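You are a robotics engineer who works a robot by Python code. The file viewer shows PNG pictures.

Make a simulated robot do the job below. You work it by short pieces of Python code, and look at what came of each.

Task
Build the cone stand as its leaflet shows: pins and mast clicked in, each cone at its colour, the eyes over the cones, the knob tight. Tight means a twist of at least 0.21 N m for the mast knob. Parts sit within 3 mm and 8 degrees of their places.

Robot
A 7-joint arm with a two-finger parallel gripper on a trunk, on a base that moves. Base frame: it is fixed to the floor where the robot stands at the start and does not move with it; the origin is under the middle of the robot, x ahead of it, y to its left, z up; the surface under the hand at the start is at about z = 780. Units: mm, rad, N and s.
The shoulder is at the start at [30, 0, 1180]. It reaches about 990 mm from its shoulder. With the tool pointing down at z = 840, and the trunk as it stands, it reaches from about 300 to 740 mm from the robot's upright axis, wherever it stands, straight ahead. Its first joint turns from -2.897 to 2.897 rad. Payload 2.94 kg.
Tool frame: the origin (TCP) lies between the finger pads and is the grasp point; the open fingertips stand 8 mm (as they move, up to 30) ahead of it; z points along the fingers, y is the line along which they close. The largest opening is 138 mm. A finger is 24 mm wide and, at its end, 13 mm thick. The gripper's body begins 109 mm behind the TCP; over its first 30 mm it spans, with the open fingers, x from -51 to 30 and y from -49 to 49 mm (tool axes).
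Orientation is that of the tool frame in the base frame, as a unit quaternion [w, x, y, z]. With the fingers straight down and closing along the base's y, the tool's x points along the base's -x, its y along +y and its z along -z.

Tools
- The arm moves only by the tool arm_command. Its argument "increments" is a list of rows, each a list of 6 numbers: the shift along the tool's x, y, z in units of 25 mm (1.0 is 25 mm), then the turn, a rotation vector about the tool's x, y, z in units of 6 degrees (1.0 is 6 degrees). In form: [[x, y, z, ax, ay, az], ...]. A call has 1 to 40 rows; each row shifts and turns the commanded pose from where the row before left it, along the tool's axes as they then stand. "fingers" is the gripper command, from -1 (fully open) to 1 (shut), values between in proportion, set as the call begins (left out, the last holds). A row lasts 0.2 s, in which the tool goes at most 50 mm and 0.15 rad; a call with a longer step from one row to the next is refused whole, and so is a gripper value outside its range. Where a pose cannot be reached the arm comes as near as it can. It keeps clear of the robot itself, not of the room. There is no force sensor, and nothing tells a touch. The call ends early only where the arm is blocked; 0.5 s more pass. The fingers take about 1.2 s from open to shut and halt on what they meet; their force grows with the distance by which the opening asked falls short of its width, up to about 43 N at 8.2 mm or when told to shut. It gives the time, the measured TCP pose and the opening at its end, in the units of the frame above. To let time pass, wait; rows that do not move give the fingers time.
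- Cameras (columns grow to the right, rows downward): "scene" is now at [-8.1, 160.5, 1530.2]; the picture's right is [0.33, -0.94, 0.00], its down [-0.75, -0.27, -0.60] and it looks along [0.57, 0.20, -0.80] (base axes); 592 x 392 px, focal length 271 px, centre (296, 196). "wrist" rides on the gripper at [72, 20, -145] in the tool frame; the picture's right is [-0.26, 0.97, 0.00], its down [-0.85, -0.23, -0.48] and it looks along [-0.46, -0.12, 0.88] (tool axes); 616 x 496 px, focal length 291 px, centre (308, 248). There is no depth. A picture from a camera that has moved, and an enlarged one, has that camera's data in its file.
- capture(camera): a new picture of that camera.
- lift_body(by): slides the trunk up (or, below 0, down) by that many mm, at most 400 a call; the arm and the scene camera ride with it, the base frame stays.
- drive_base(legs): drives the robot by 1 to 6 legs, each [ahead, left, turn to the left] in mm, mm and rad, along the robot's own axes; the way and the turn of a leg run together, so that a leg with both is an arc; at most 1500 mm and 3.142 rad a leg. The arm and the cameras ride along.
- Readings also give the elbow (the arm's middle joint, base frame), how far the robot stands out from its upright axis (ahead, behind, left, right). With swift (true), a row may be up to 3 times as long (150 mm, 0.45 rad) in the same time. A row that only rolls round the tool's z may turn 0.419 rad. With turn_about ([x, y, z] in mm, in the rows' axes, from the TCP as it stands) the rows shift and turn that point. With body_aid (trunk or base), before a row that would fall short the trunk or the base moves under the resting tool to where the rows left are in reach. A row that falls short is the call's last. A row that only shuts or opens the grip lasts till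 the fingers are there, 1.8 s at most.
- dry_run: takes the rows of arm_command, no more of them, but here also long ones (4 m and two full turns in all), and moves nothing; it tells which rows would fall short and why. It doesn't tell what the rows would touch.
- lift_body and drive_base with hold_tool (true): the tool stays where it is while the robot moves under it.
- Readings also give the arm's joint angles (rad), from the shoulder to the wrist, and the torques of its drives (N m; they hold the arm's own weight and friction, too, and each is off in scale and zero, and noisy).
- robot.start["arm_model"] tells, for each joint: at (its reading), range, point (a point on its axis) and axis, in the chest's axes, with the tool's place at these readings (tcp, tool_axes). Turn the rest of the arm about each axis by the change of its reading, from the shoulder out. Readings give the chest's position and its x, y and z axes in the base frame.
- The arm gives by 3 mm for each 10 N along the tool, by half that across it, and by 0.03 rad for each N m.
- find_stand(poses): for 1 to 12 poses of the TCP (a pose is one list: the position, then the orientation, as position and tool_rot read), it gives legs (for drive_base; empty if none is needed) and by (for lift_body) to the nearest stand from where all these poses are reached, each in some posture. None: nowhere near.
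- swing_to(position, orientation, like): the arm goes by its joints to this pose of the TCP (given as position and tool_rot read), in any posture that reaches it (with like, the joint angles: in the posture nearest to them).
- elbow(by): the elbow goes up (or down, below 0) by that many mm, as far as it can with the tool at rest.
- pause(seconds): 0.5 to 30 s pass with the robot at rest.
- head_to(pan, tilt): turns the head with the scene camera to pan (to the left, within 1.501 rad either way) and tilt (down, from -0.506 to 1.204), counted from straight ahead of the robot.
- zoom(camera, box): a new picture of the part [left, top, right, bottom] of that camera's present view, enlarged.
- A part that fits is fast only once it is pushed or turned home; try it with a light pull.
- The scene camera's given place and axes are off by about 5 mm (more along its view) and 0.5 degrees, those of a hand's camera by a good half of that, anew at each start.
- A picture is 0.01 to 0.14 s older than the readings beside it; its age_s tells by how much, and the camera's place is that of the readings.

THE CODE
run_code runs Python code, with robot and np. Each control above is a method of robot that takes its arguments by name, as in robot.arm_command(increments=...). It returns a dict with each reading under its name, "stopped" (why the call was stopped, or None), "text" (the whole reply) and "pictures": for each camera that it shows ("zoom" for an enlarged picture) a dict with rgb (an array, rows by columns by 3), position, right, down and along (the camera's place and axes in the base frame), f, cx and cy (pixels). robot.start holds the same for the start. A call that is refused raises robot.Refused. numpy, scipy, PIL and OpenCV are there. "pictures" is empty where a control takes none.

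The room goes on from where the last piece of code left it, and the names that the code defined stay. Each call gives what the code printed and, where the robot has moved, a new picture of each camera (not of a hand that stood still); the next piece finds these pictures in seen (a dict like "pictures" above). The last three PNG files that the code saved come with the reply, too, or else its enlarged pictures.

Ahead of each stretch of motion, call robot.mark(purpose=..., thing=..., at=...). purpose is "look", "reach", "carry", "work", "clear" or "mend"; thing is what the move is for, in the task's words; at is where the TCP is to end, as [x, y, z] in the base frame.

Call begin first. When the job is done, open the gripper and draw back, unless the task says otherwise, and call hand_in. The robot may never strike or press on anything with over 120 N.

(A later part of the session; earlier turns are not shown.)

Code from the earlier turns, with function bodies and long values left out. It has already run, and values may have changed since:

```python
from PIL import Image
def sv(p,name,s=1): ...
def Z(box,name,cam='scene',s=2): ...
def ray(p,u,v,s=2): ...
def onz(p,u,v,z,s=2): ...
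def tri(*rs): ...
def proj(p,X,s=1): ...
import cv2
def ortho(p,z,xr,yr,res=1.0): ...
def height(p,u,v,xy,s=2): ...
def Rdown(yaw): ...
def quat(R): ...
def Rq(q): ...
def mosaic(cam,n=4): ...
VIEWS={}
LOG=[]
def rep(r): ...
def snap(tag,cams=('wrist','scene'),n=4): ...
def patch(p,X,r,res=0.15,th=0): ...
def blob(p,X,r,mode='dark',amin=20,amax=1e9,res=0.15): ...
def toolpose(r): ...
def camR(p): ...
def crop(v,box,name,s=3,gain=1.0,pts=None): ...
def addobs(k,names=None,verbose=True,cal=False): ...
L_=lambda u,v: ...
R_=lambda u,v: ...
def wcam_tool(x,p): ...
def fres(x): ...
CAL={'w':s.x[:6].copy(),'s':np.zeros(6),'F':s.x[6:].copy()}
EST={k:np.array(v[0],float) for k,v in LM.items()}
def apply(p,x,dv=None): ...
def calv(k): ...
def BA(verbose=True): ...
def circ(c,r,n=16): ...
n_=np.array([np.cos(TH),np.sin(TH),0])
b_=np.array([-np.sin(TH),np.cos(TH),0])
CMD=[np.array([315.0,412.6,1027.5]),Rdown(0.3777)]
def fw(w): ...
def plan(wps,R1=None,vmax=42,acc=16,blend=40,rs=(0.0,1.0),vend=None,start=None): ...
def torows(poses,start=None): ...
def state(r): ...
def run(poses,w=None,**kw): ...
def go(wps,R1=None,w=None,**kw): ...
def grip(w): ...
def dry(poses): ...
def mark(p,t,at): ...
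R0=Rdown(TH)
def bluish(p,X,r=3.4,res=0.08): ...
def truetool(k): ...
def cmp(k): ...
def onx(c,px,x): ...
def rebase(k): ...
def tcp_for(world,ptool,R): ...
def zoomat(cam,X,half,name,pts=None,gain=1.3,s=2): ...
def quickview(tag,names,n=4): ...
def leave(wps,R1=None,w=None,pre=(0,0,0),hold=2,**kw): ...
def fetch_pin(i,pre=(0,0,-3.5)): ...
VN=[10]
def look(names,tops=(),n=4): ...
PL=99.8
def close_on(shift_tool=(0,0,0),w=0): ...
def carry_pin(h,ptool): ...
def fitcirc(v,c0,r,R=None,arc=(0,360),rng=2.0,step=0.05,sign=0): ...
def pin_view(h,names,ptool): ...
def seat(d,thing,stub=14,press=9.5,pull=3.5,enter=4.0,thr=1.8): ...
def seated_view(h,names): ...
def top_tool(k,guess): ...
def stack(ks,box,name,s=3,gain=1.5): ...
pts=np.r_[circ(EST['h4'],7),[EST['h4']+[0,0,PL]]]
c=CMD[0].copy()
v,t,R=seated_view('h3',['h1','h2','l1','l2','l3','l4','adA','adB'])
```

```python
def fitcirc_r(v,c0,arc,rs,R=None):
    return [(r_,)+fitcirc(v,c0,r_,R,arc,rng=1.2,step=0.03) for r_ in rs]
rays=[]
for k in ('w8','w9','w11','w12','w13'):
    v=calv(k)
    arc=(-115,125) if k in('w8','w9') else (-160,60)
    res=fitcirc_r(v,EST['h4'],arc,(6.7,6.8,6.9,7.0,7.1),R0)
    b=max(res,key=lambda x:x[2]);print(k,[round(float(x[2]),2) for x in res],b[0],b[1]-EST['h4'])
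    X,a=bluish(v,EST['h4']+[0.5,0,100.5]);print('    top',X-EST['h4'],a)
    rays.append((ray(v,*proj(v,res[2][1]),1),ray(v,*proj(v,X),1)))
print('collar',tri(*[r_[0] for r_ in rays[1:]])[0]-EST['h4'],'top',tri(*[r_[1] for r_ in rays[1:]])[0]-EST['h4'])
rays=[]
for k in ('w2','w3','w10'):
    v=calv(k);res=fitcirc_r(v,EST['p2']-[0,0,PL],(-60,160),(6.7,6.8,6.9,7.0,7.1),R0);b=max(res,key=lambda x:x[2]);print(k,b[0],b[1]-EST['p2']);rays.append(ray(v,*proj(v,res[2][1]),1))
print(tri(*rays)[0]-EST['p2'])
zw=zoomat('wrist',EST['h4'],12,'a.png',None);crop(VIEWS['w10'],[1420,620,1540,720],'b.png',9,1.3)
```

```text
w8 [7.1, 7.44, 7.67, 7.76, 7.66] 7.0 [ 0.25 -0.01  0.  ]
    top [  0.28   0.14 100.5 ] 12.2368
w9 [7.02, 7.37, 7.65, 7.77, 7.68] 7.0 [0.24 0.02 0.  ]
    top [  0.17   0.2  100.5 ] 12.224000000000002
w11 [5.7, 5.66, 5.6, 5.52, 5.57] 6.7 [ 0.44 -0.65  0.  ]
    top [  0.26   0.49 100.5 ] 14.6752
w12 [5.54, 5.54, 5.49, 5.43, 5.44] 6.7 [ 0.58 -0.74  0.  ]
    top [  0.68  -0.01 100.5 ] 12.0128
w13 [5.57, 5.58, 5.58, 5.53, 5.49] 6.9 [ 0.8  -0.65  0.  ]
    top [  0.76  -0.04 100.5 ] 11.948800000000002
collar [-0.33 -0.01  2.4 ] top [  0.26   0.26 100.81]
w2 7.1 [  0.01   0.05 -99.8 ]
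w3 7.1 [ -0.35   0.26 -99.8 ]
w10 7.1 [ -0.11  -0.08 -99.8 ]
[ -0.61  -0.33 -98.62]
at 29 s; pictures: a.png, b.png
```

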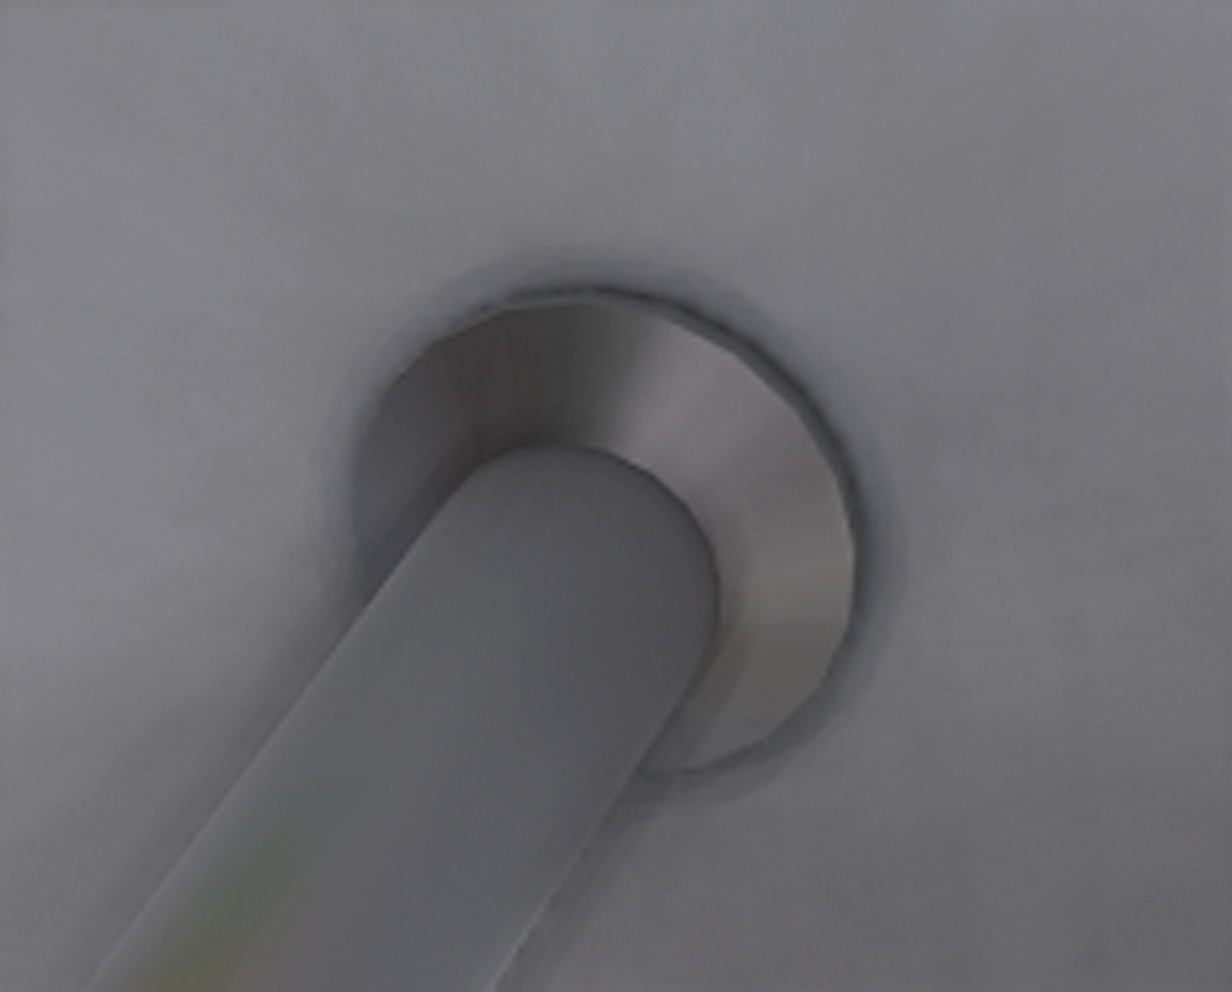

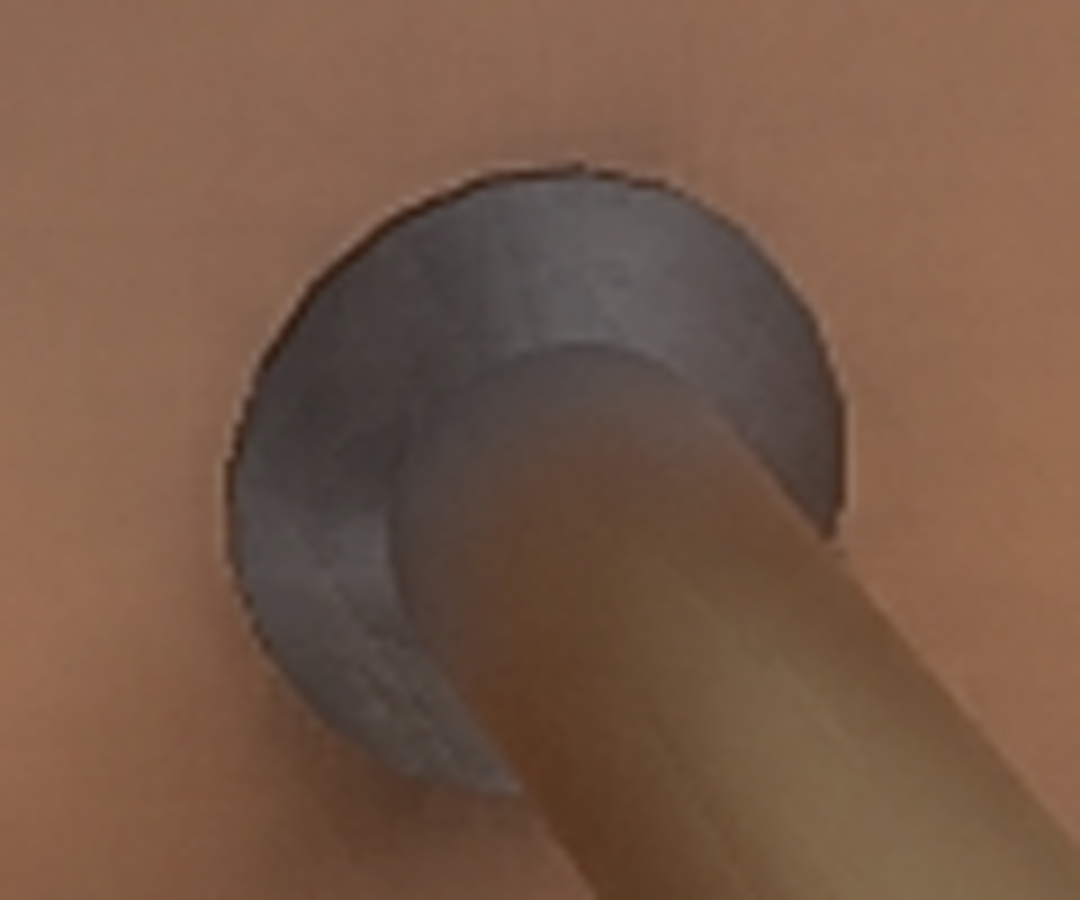

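```python
c=CMD[0].copy();print(c)
mark('mend','pin',[c[0],c[1],895])
c=c+[-0.3,0.2,0]
run([(c+[0,0,h],R0) for h in (4,8.5,8.5,5,2,-1)])
def depth(h,names,ptool):
    v,t,R=look(names)
    X,a,px=top_tool('w%d'%(VN[0]-1),[ptool[0],ptool[1],ptool[2]-PL]);cc,sc=fitcirc(v,EST[h],7,R0,arc=(-115,125),rng=1.5,step=0.03)
    print('  TCP above plate',round(t[2]-EST[h][2],2),'top px',px,'collar on plane',cc-EST[h]);return v,t,R
NM=['h1','h2','l1','l2','l3','l4','adA','adB']
if LOG[-1]['joint torques'][1]<-11:
    run([(np.r_[c[:2],z]-n_*max(0,897-z)*0.1,R0) for z in (899,895,891,888)]);depth('h3',NM,[0.5,-0.3,98.4])
    run([(np.r_[c[:2],z]-n_*max(0,897-z)*0.1,R0) for z in (885.5,883)]);depth('h3',NM,[0.5,-0.3,98.4])
    zoomat('scene',EST['h3']+[0,0,10],10,'b.png',circ(EST['h3'],7))
```

```text
[390.4  188.26 903.88]
t 31.0 pos [389.9 187.3 905.3] err [-0.2  -1.16  2.42] rot err mrad [ 0.75 -3.93 -4.38] grip 7.8 stop None
   q [0.03, 0.421, -0.012, 2.381, 0.009, 0.34, -0.044] tau [0.69, -11.57, -0.09, -3.52, -0.08, -0.32, -0.01] chest [53.8, 68.4, 1180.4]
t 31.9 pos [389.7 187.7 895. ] err [ 0.44 -0.42  7.  ] rot err mrad [ 1.12 -5.89 -4.38] grip 7.8 stop None
   q [0.033, 0.447, -0.01, 2.382, 0.01, 0.309, -0.045] tau [0.27, -5.74, -0.28, -1.36, -0.13, -0.19, 0.03] chest [51.7, 68.8, 1179.4]
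w14 ['h1', 'h2', 'l1', 'l2', 'l3', 'l4', 'adA', 'adB']
w14 true [389.09 187.36 895.03] true-read [-0.61 -0.34  0.03] [0.57 1.19 0.76] ('true-cmd', array([-0.17, -0.76,  7.03]), array([ 1.69, -4.7 , -3.63]))
  TCP above plate 97.56 top px [1255.15  953.28] collar on plane [ 0.11 -0.07  0.  ]
t 32.6 pos [389.7 188.5 892.2] err [0.9  0.56 9.2 ] rot err mrad [ 1.12 -5.89 -4.38] grip 7.8 stop None
   q [0.033, 0.457, -0.009, 2.384, 0.01, 0.293, -0.044] tau [0.24, -5.03, -0.09, -0.3, -0.15, 0.12, 0.08] chest [51.8, 68.8, 1179.3]
w15 ['h1', 'h2', 'l1', 'l2', 'l3', 'l4', 'adA', 'adB']
w15 true [389.03 187.69 892.  ] true-read [-0.67 -0.81 -0.2 ] [ 0.93 -2.69  0.7 ] ('true-cmd', array([ 0.24, -0.26,  9.  ]), array([ 2.06, -8.58, -3.69]))
  TCP above plate 94.67 top px [1253.42  964.27] collar on plane [ 0.12 -0.03  0.  ]
at 33 s; pictures: scene, wrist, b.png
```

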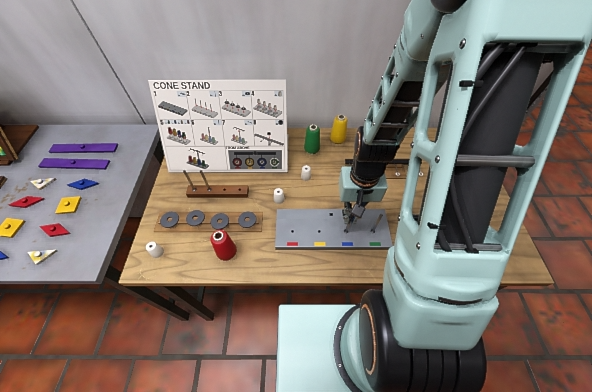

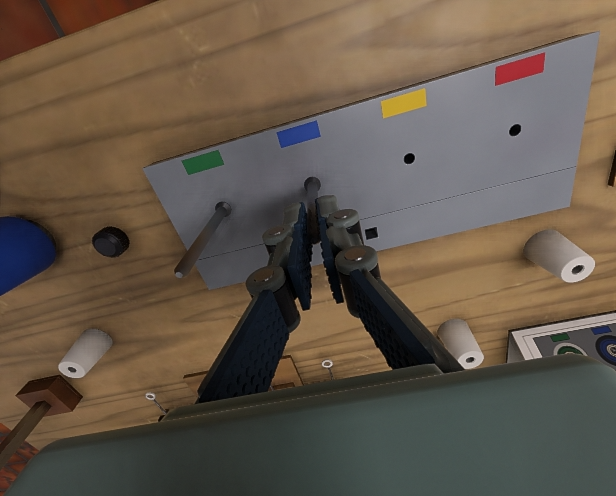

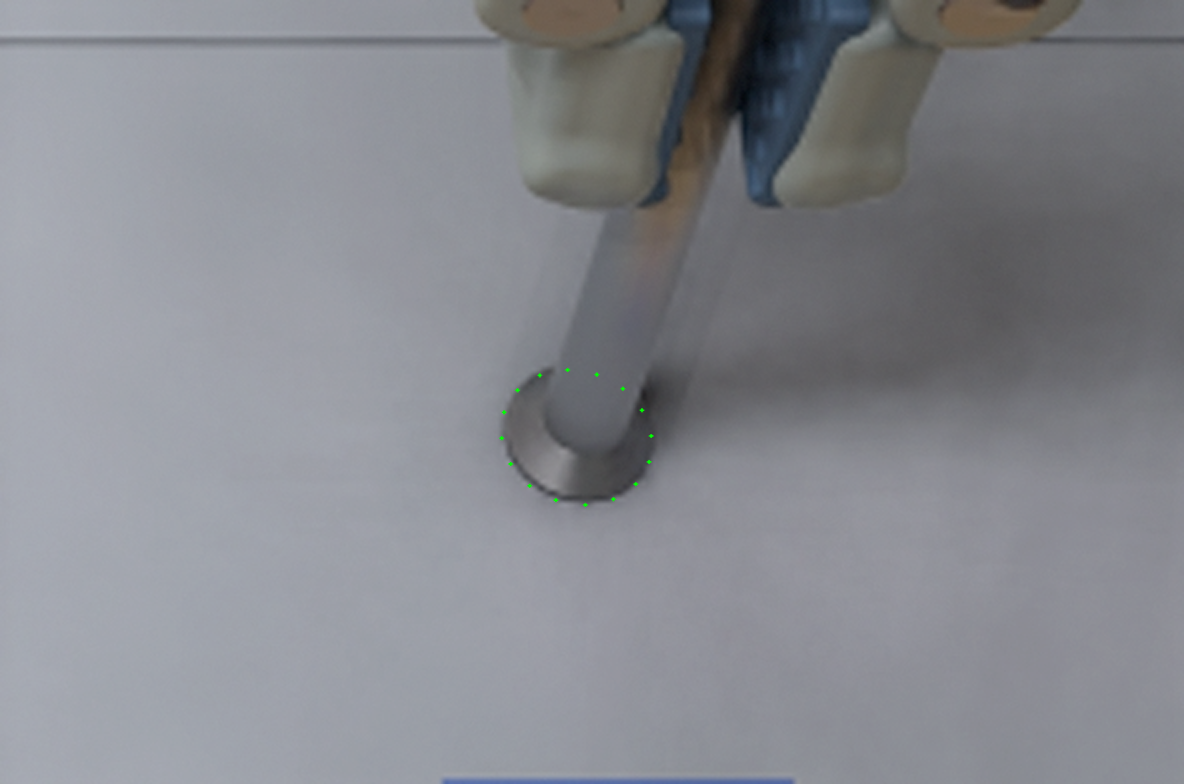

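```python
mark('work','pin',[c[0],c[1],893])
run([(np.r_[c[:2],z],R0) for z in (889,894,897.5)]);v,t,R=depth('h3',NM,[0.5,-0.3,95.5])
zoomat('scene',EST['h3']+[0,0,10],10,'b.png',circ(EST['h3'],7))
X,a=bluish(v,EST['h3']+[0.3,0,100.5]);print('top',X-EST['h3'],a)
```

```text
t 33.6 pos [388.9 187.6 895.4] err [-1.2  -0.86 -2.1 ] rot err mrad [-1.59 -2.34 -4.38] grip 7.8 stop None
   q [0.03, 0.445, -0.01, 2.382, 0.009, 0.311, -0.042] tau [0.3, -17.01, -0.25, -4.33, -0.09, 0.03, 0.03] chest [53.4, 68.6, 1179.4]
w16 ['h1', 'h2', 'l1', 'l2', 'l3', 'l4', 'adA', 'adB']
w16 true [389.01 187.65 893.6 ] true-read [ 0.11  0.05 -1.8 ] [0.81 1.81 1.35] ('true-cmd', array([-1.09, -0.8 , -3.9 ]), array([-0.78, -0.53, -3.03]))
  TCP above plate 96.26 top px [1253.79  964.93] collar on plane [0.69 0.06 0.  ]
top [  0.71  -0.57 100.5 ] 10.361600000000001
at 34 s; pictures: scene, wrist, b.png
```

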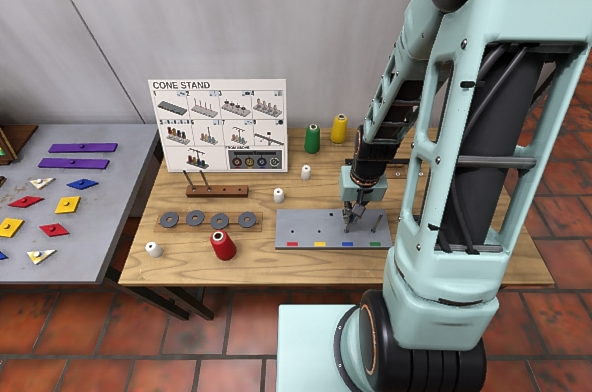

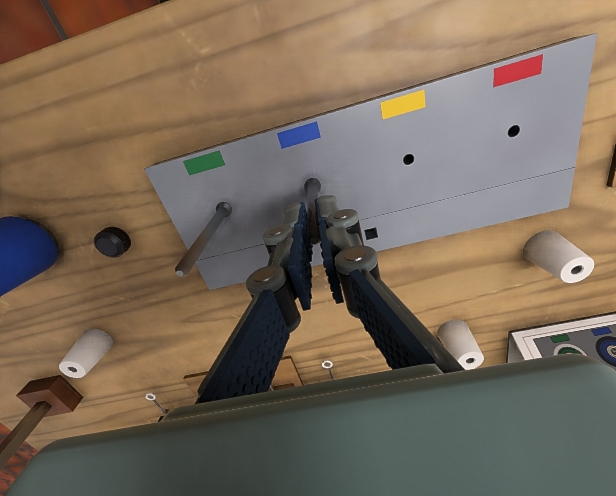

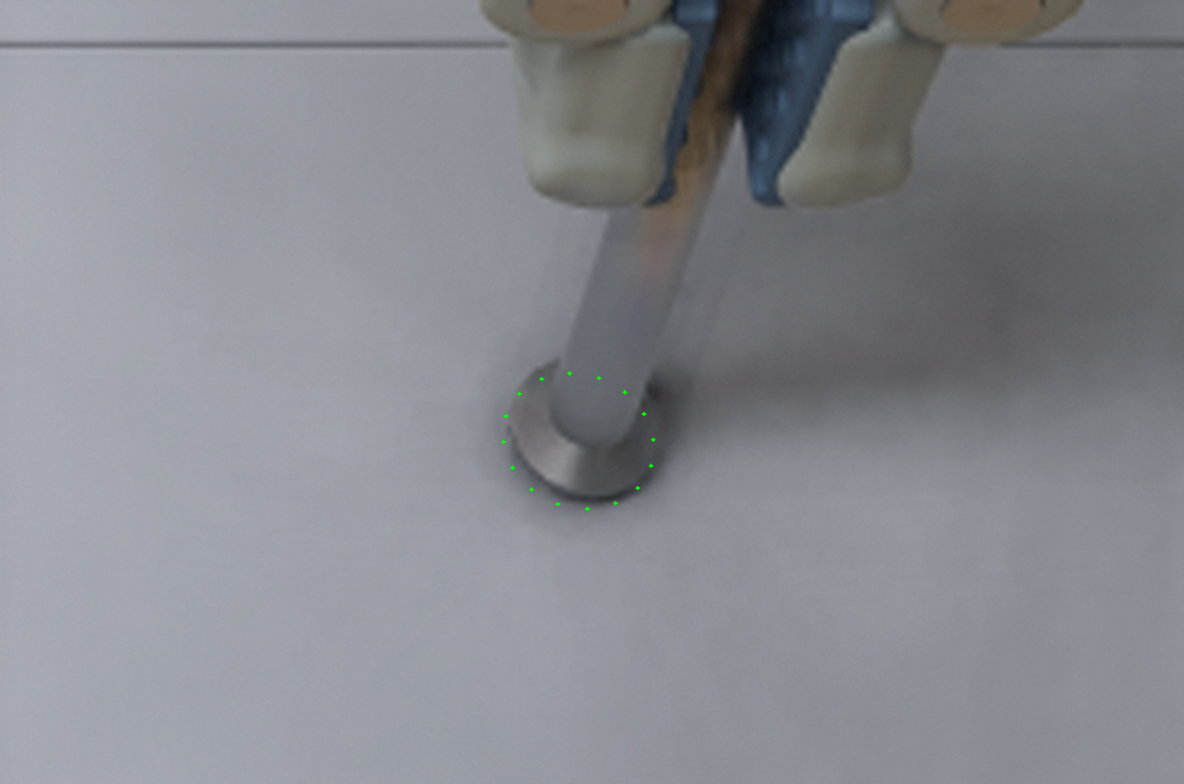

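```python
for z in (894,891.5,889,886.5):
    run([(np.r_[c[:2],z]-n_*max(0,893-z)*0.08,R0)]*2);v,t,R=depth('h3',NM,[0.5,-0.3,95.5])
```

```text
t 34.0 pos [388.9 187.6 895.5] err [-1.2  -0.86  1.5 ] rot err mrad [-1.59 -2.34 -4.38] grip 7.8 stop None
   q [0.03, 0.449, -0.012, 2.381, 0.009, 0.312, -0.042] tau [0.39, -14.41, 0.01, -3.8, -0.09, -0.17, 0.01] chest [51.5, 68.0, 1178.9]
w17 ['h1', 'h2', 'l1', 'l2', 'l3', 'l4', 'adA', 'adB']
w17 true [389.   187.6  894.21] true-read [ 0.1   0.   -1.29] [0.9  1.5  1.44] ('true-cmd', array([-1.1 , -0.85,  0.21]), array([-0.69, -0.84, -2.95]))
  TCP above plate 96.87 top px [1253.64  965.09] collar on plane [0.82 0.08 0.  ]
t 34.5 pos [388.9 187.7 895.5] err [-1.09 -0.71  4.  ] rot err mrad [-1.59 -2.34 -4.38] grip 7.8 stop None
   q [0.03, 0.449, -0.012, 2.379, 0.009, 0.312, -0.042] tau [0.49, -12.09, 0.01, -3.33, -0.1, -0.31, 0.01] chest [51.2, 67.8, 1178.9]
w18 ['h1', 'h2', 'l1', 'l2', 'l3', 'l4', 'adA', 'adB']
w18 true [389.1  187.56 894.24] true-read [ 0.2  -0.14 -1.26] [0.75 1.93 1.48] ('true-cmd', array([-0.89, -0.85,  2.74]), array([-0.84, -0.41, -2.9 ]))
  TCP above plate 96.9 top px [1252.94  965.25] collar on plane [0.87 0.13 0.  ]
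t 35.1 pos [390.  188.2 893.5] err [ 0.2  -0.14  4.5 ] rot err mrad [-1.59 -2.34 -4.38] grip 7.8 stop None
   q [0.028, 0.454, -0.012, 2.377, 0.009, 0.309, -0.042] tau [0.58, -9.69, -0.04, -2.88, -0.06, -0.56, 0.01] chest [51.0, 67.8, 1178.8]
w19 ['h1', 'h2', 'l1', 'l2', 'l3', 'l4', 'adA', 'adB']
w19 true [389.22 187.73 893.35] true-read [-0.78 -0.47 -0.15] [-0.28  1.44  1.16] ('true-cmd', array([-0.58, -0.61,  4.35]), array([-1.87, -0.9 , -3.22]))
  TCP above plate 96.09 top px [1253.75  965.79] collar on plane [0.58 0.09 0.  ]
t 35.6 pos [389.5 188.2 892. ] err [-0.12 -0.06  5.5 ] rot err mrad [-0.84 -6.27 -4.38] grip 7.8 stop None
   q [0.03, 0.457, -0.01, 2.381, 0.009, 0.298, -0.042] tau [0.37, -8.73, -0.02, -2.34, -0.06, -0.08, 0.03] chest [51.0, 67.8, 1178.8]
w20 ['h1', 'h2', 'l1', 'l2', 'l3', 'l4', 'adA', 'adB']
w20 true [389.15 187.67 891.22] true-read [-0.35 -0.53 -0.78] [0.53 2.   1.13] ('true-cmd', array([-0.47, -0.59,  4.72]), array([-0.31, -4.27, -3.25]))
  TCP above plate 93.92 top px [1253.63  967.04] collar on plane [ 0.08 -0.01  0.  ]
at 36 s; pictures: scene, wrist, 471_zoom.png, 472_zoom.png, 473_zoom.png
```

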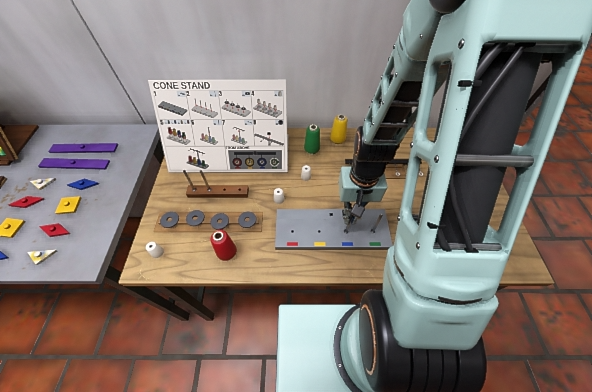

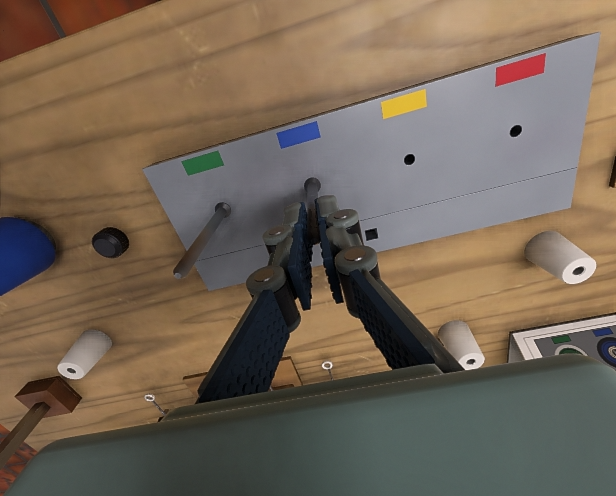

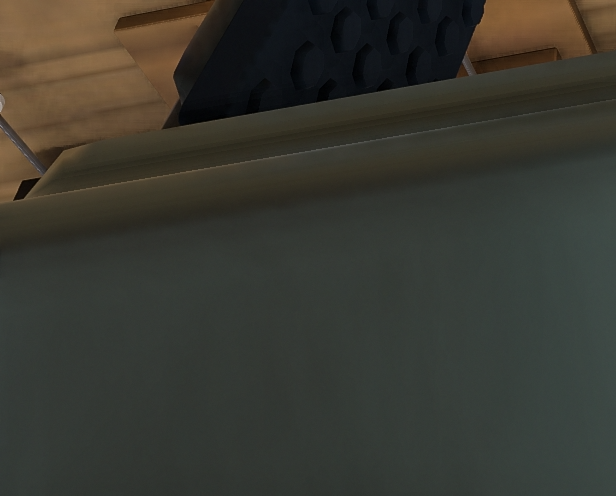

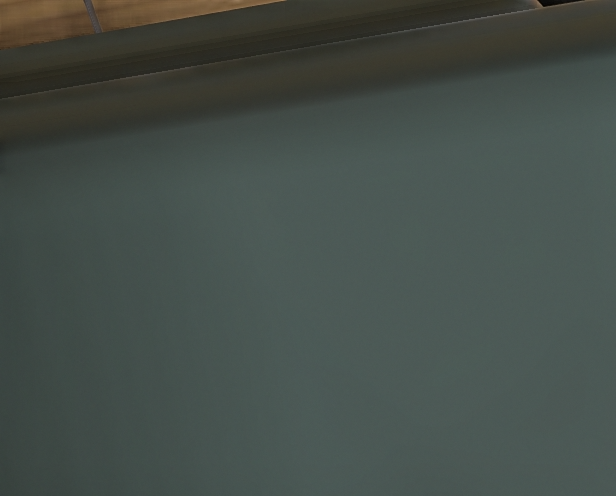

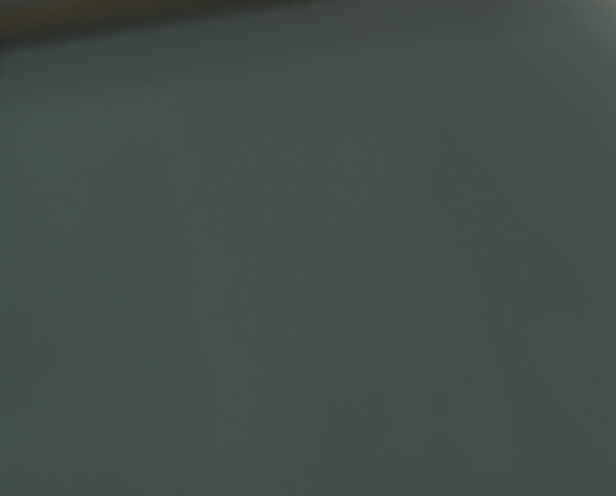

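```python
mark('mend','pin',np.r_[EST['h3'][:2],832])
tgt=np.r_[EST['h3'][:2]+[0.5,0.6],833.0]
leave([tgt],R0,w=18,pre=(0.3,0.1,3.5),hold=2,vmax=25,acc=12)
close_on()
v,t,R=look(NM)
crop(v,[1100,760,1460,1400],'a.png',2,1.5,proj(v,np.r_[circ(EST['h3'],7),[EST['h3']+[0,0,PL]]]))
zs=zoomat('scene',EST['h3']+[0,0,25],20,'b.png',circ(EST['h3'],7))
```

```text
t 37.4 pos [388.9 186.7 832.6] err [-0.28 -1.27 -0.4 ] rot err mrad [-0.84 -6.27 -4.38] grip 17.1 stop None
   q [0.033, 0.644, -0.005, 2.36, 0.01, 0.134, -0.044] tau [0.33, -15.16, 0.08, -1.89, -0.06, -0.12, 0.02] chest [51.6, 68.0, 1178.7]
t 38.7 pos [388.9 186.7 832.7] err [-0.28 -1.27 -0.3 ] rot err mrad [-0.84 -6.27 -4.38] grip 8.1 stop None
   q [0.035, 0.644, -0.005, 2.36, 0.01, 0.134, -0.044] tau [0.44, -14.69, 0.25, -2.19, -0.08, -0.04, 0.0] chest [51.6, 68.0, 1178.7]
w21 ['h1', 'h2', 'l2', 'l3', 'l4']
w21 true [388.72 187.51 832.5 ] true-read [-0.18  0.81 -0.2 ] [0.15 0.79 1.19] ('true-cmd', array([-0.46, -0.45, -0.5 ]), array([-0.69, -5.48, -3.19]))
at 39 s; pictures: scene, wrist, a.png, b.png
```

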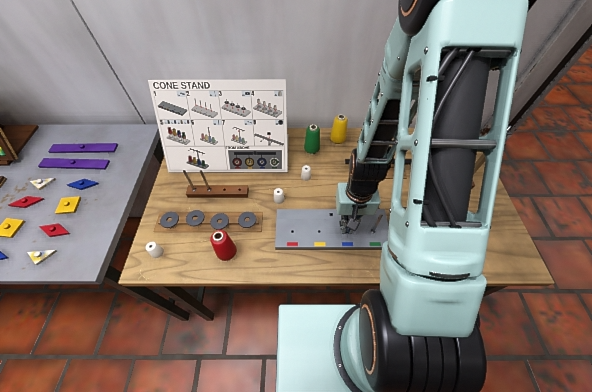

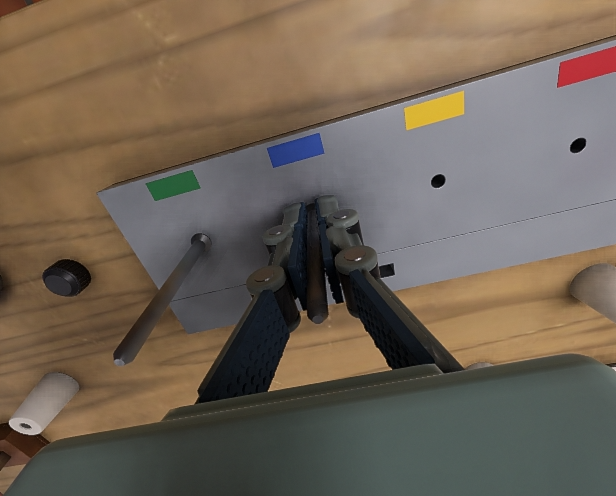

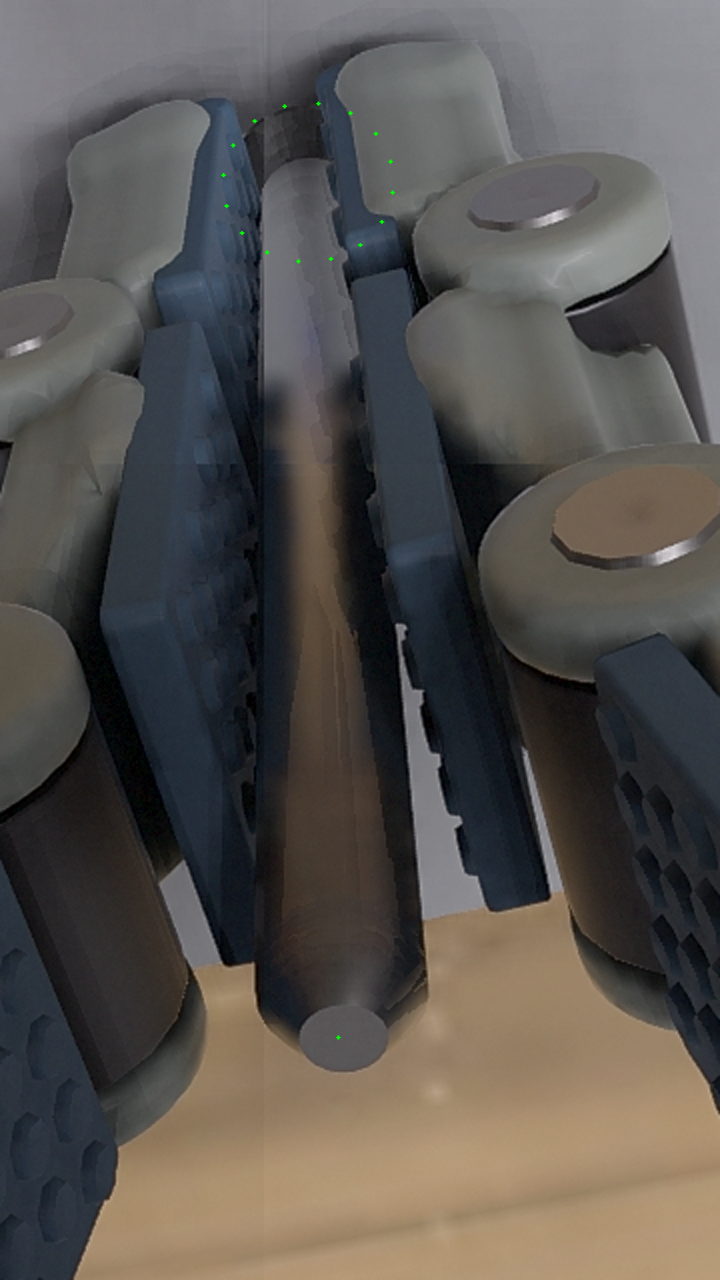

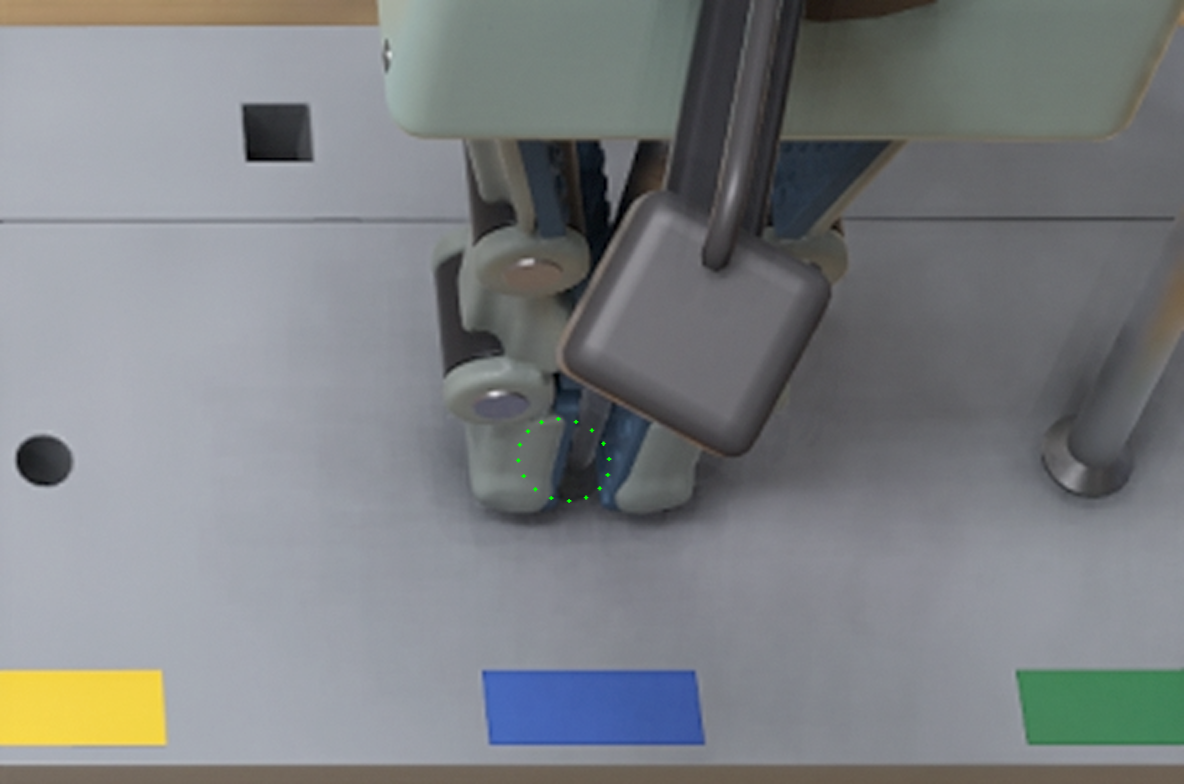

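```python
def tops(v,hs):
    for h in hs:
        X,a=bluish(v,EST[h]+[0,0,PL+0.3]);X=X-EST[h];print('   top',h,'n,b on plane',round(X@n_,2),round(X@b_,2),'area',round(a,1))
tops(v,['h3','h4'])
c=CMD[0].copy();mark('work','pin',c-[0,0,2])
run([(c-[0,0,h]-n_*h*0.07,R0) for h in (4,8,12,16)])
v,t,R=look(NM);tops(v,['h3','h4'])
crop(v,[400,760,1460,1500],'a.png',1.2,1.5,proj(v,np.r_[circ(EST['h3'],7),[EST['h3']+[0,0,PL]],circ(EST['h4'],7),[EST['h4']+[0,0,PL]]]))
```

```text
top h3 n,b on plane -0.32 0.41 area 13.4
   top h4 n,b on plane 1.04 -1.06 area 12.6
t 39.8 pos [389.2 187.9 830.3] err [ 1.06  0.35 13.3 ] rot err mrad [  2.62 -13.75  -4.38] grip 8.1 stop None
   q [0.035, 0.658, -0.005, 2.36, 0.01, 0.113, -0.044] tau [0.55, -1.89, 0.1, 0.93, -0.1, 0.25, 0.01] chest [51.0, 67.6, 1181.6]
w22 ['h1', 'h2', 'l2', 'l3', 'l4']
w22 true [388.62 187.39 829.26] true-read [-0.58 -0.51 -1.04] [0.88 1.72 1.55] ('true-cmd', array([ 0.49, -0.17, 12.26]), array([  3.51, -12.02,  -2.84]))
   top h3 n,b on plane -0.38 0.18 area 13.4
   top h4 n,b on plane 0.74 -0.83 area 11.2
at 40 s; pictures: scene, wrist, a.png
```

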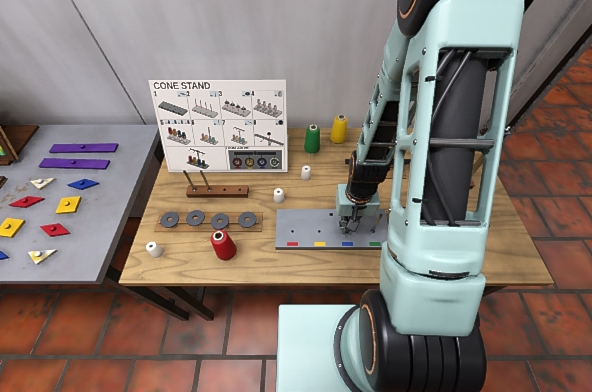

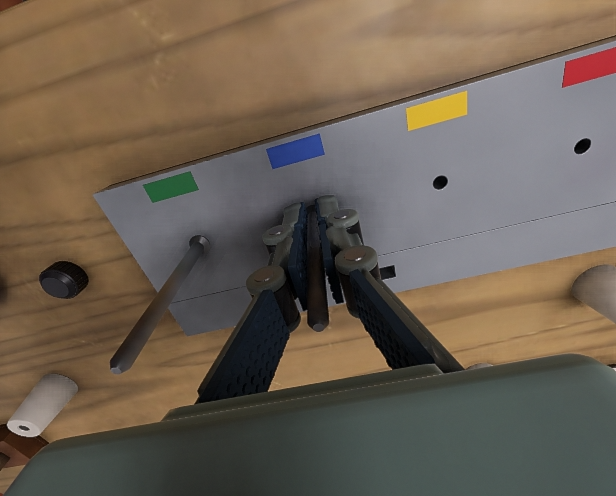

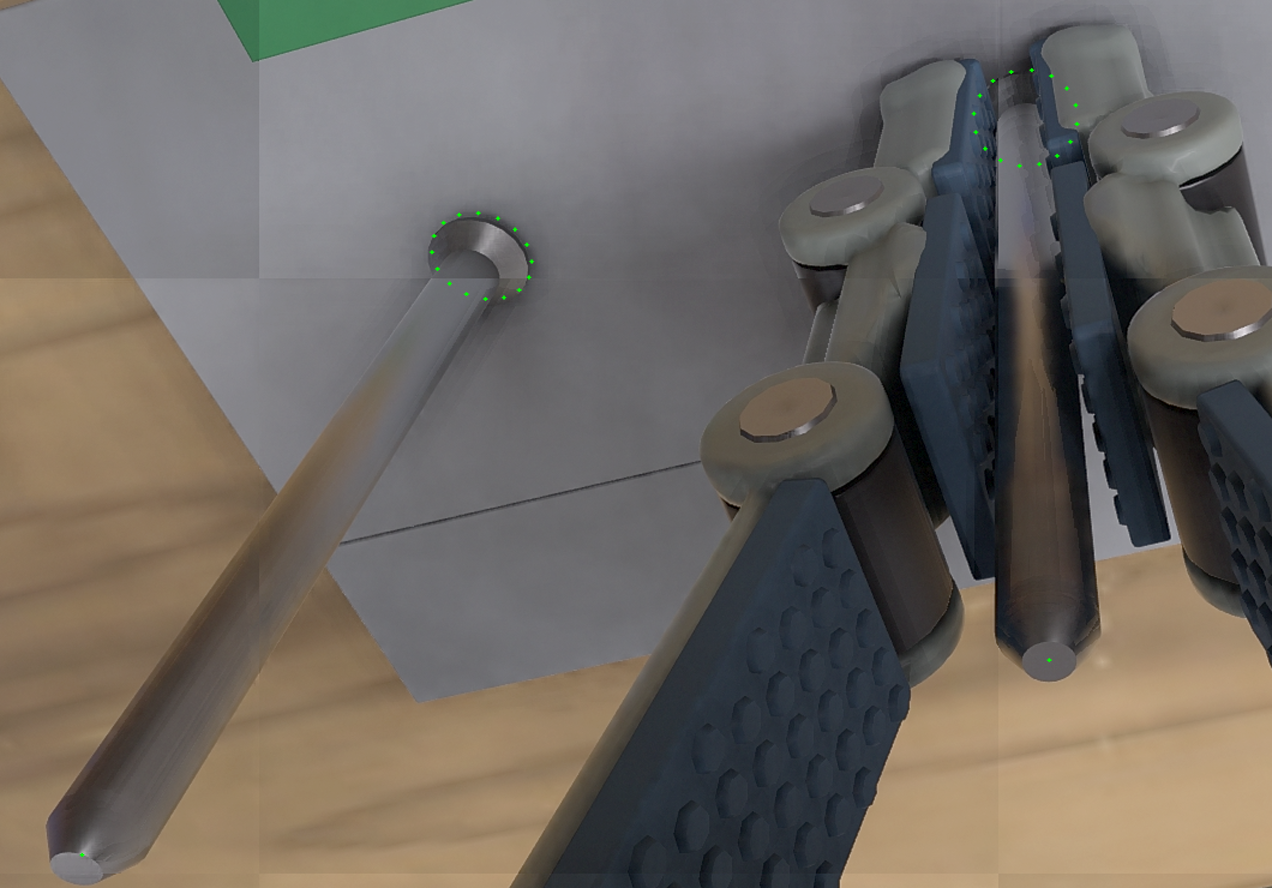

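```python
run([(np.r_[c[:2],z],R0) for z in (824,830,834.5,834.5,834.5)])
v,t,R=look(NM);tops(v,['h3','h4'])
crop(v,[400,760,1460,1500],'a.png',1.2,1.5,proj(v,np.r_[circ(EST['h3'],7),[EST['h3']+[0,0,PL]],circ(EST['h4'],7),[EST['h4']+[0,0,PL]]]))
```

```text
t 40.8 pos [389.4 186.9 832.2] err [ 0.22 -1.07 -2.3 ] rot err mrad [-1.22 -4.3  -6.35] grip 8.1 stop None
   q [0.035, 0.646, -0.005, 2.358, 0.01, 0.133, -0.044] tau [0.63, -18.5, -0.1, -2.77, -0.07, 0.0, 0.0] chest [52.2, 69.1, 1179.1]
w23 ['h1', 'h2', 'l2', 'l4']
w23 true [388.9  187.6  830.98] true-read [-0.5   0.7  -1.22] [0.06 0.01 3.43] ('true-cmd', array([-0.27, -0.37, -3.52]), array([-1.15, -4.3 , -2.92]))
   top h3 n,b on plane 0.75 0.75 area 11.9
   top h4 n,b on plane 1.05 -1.01 area 13.1
at 41 s; pictures: scene, wrist, a.png
```

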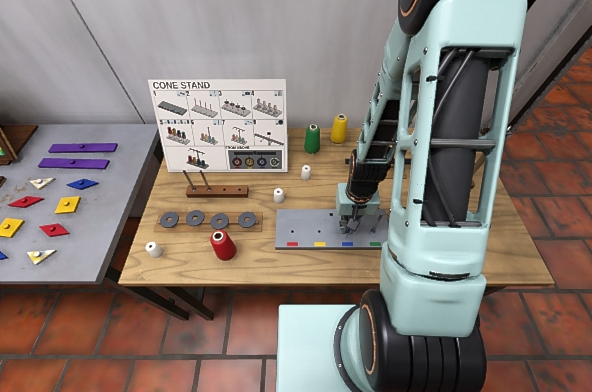

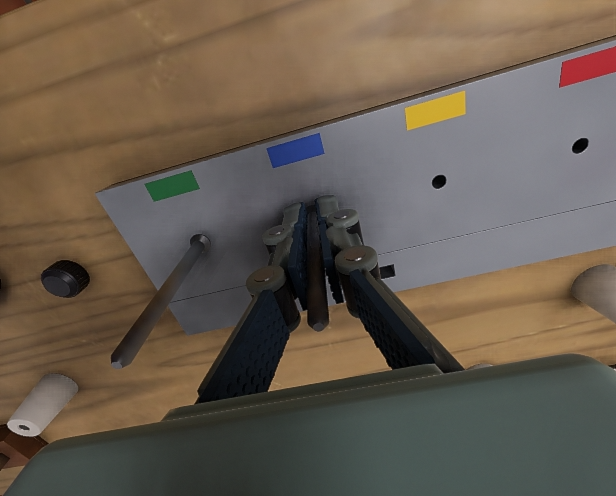

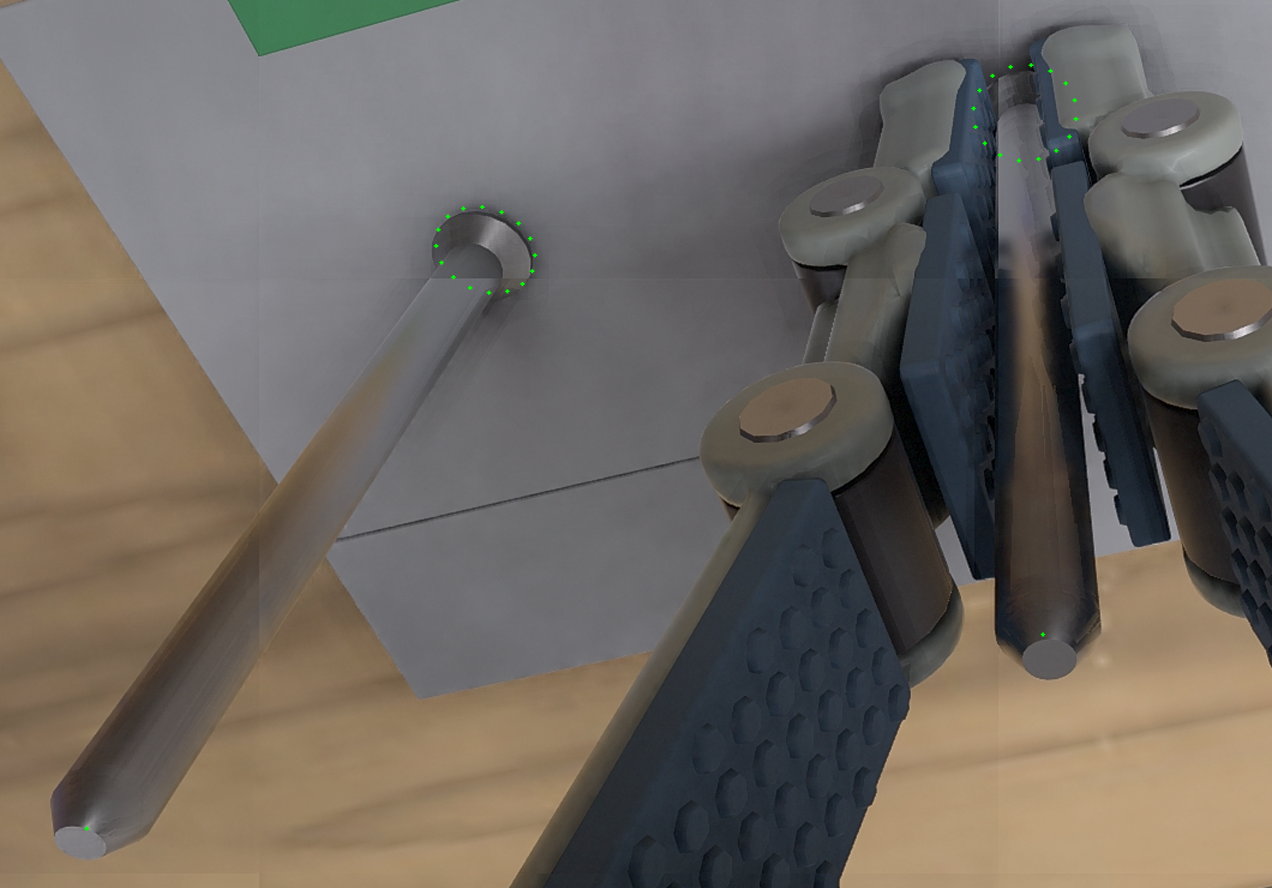

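```python
run([(np.r_[c[:2],z]-n_*max(0,829-z)*0.07,R0) for z in (829,824,820)])
run([(np.r_[c[:2],z],R0) for z in (826,831,831)])
v,t,R=look(NM);tops(v,['h3','h4'])
crop(v,[400,760,1460,1500],'a.png',1.2,1.5,proj(v,np.r_[circ(EST['h3'],7),[EST['h3']+[0,0,PL]],circ(EST['h4'],7),[EST['h4']+[0,0,PL]]]))
```

```text
t 41.6 pos [389.3 186.9 830.6] err [ 0.71 -0.84 10.6 ] rot err mrad [ 1.87 -9.82 -4.38] grip 8.1 stop None
   q [0.035, 0.658, -0.005, 2.356, 0.01, 0.12, -0.044] tau [0.74, -4.88, 0.04, -0.86, -0.09, -0.46, 0.02] chest [50.5, 68.5, 1180.1]
t 42.3 pos [389.3 186.9 830.7] err [ 0.12 -1.07 -0.3 ] rot err mrad [-0.47 -8.23 -4.38] grip 8.1 stop None
   q [0.035, 0.651, -0.005, 2.361, 0.01, 0.122, -0.044] tau [0.45, -14.54, -0.08, -1.73, -0.05, 0.38, -0.01] chest [53.4, 69.1, 1179.6]
w24 ['h1', 'h2', 'l2', 'l3', 'l4']
w24 true [388.84 187.47 829.12] true-read [-0.46  0.57 -1.58] [1.27 1.99 1.44] ('true-cmd', array([-0.33, -0.5 , -1.88]), array([ 0.8 , -6.23, -2.95]))
   top h3 n,b on plane -0.05 0.24 area 13.7
   top h4 n,b on plane 0.99 -0.92 area 12.8
at 42 s; pictures: scene, wrist, a.png
```

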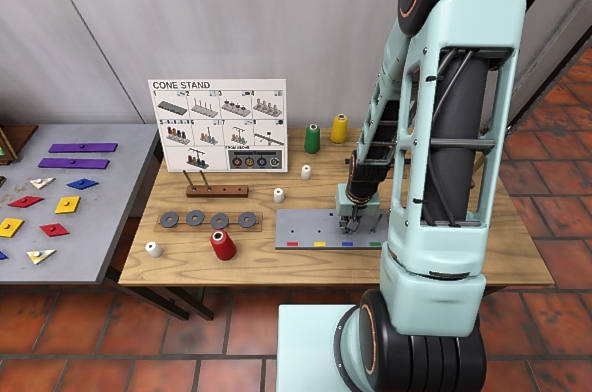

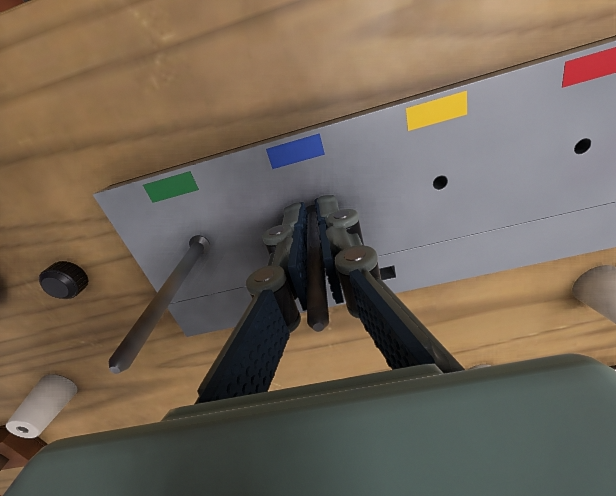

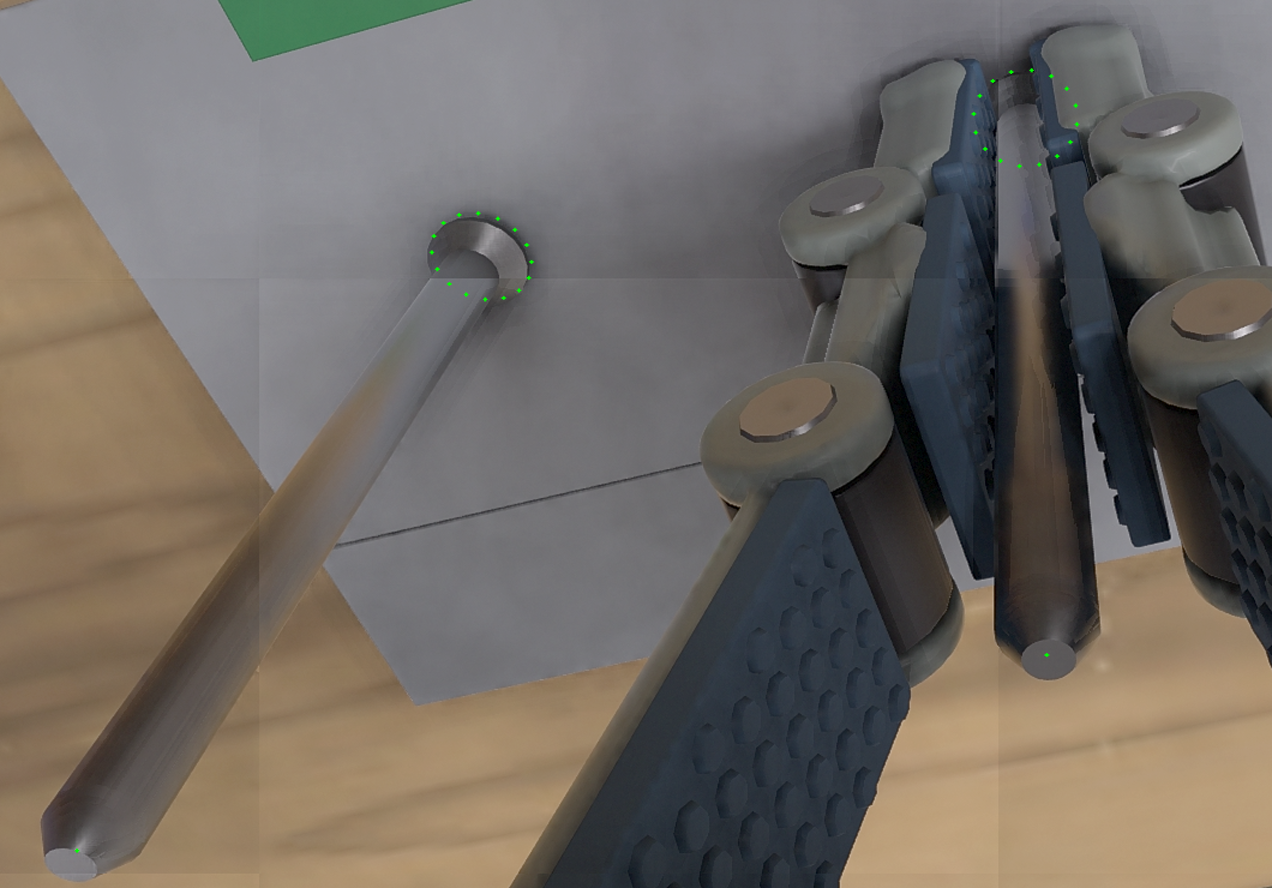

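```python
mark('mend','pin',np.r_[c[:2],830])
r=run([(np.r_[c[:2],z],R0) for z in (836,843,848,848,845,842,839)])
if r['joint torques'][1]<-13:
    run([(np.r_[c[:2],z]-n_*max(0,829-z)*0.07,R0) for z in (835,830,825,821,818)])
    run([(np.r_[c[:2],z],R0) for z in (825,830,832.5,832.5)])
v,t,R=look(NM);tops(v,['h3','h4'])
crop(v,[400,760,1460,1500],'a.png',1.2,1.5,proj(v,np.r_[circ(EST['h3'],7),[EST['h3']+[0,0,PL]],circ(EST['h4'],7),[EST['h4']+[0,0,PL]]]))
```

```text
t 44.0 pos [389.7 187.8 840.2] err [ 0.52 -0.17  1.2 ] rot err mrad [ 1.87 -9.82 -4.38] grip 8.1 stop None
   q [0.033, 0.621, -0.005, 2.367, 0.01, 0.145, -0.044] tau [0.46, -12.2, -0.11, -1.17, -0.05, 0.34, 0.01] chest [52.2, 68.3, 1179.4]
w25 ['h1', 'h2', 'l2', 'l3', 'l4']
w25 true [388.53 187.36 839.19] true-read [-1.17 -0.44 -1.01] [-0.72  2.49  1.28] ('true-cmd', array([-0.64, -0.61,  0.19]), array([ 1.15, -7.33, -3.1 ]))
   top h3 n,b on plane -0.14 -0.11 area 36.5
   top h4 n,b on plane 0.79 -0.92 area 12.4
at 44 s; pictures: scene, wrist, a.png
```

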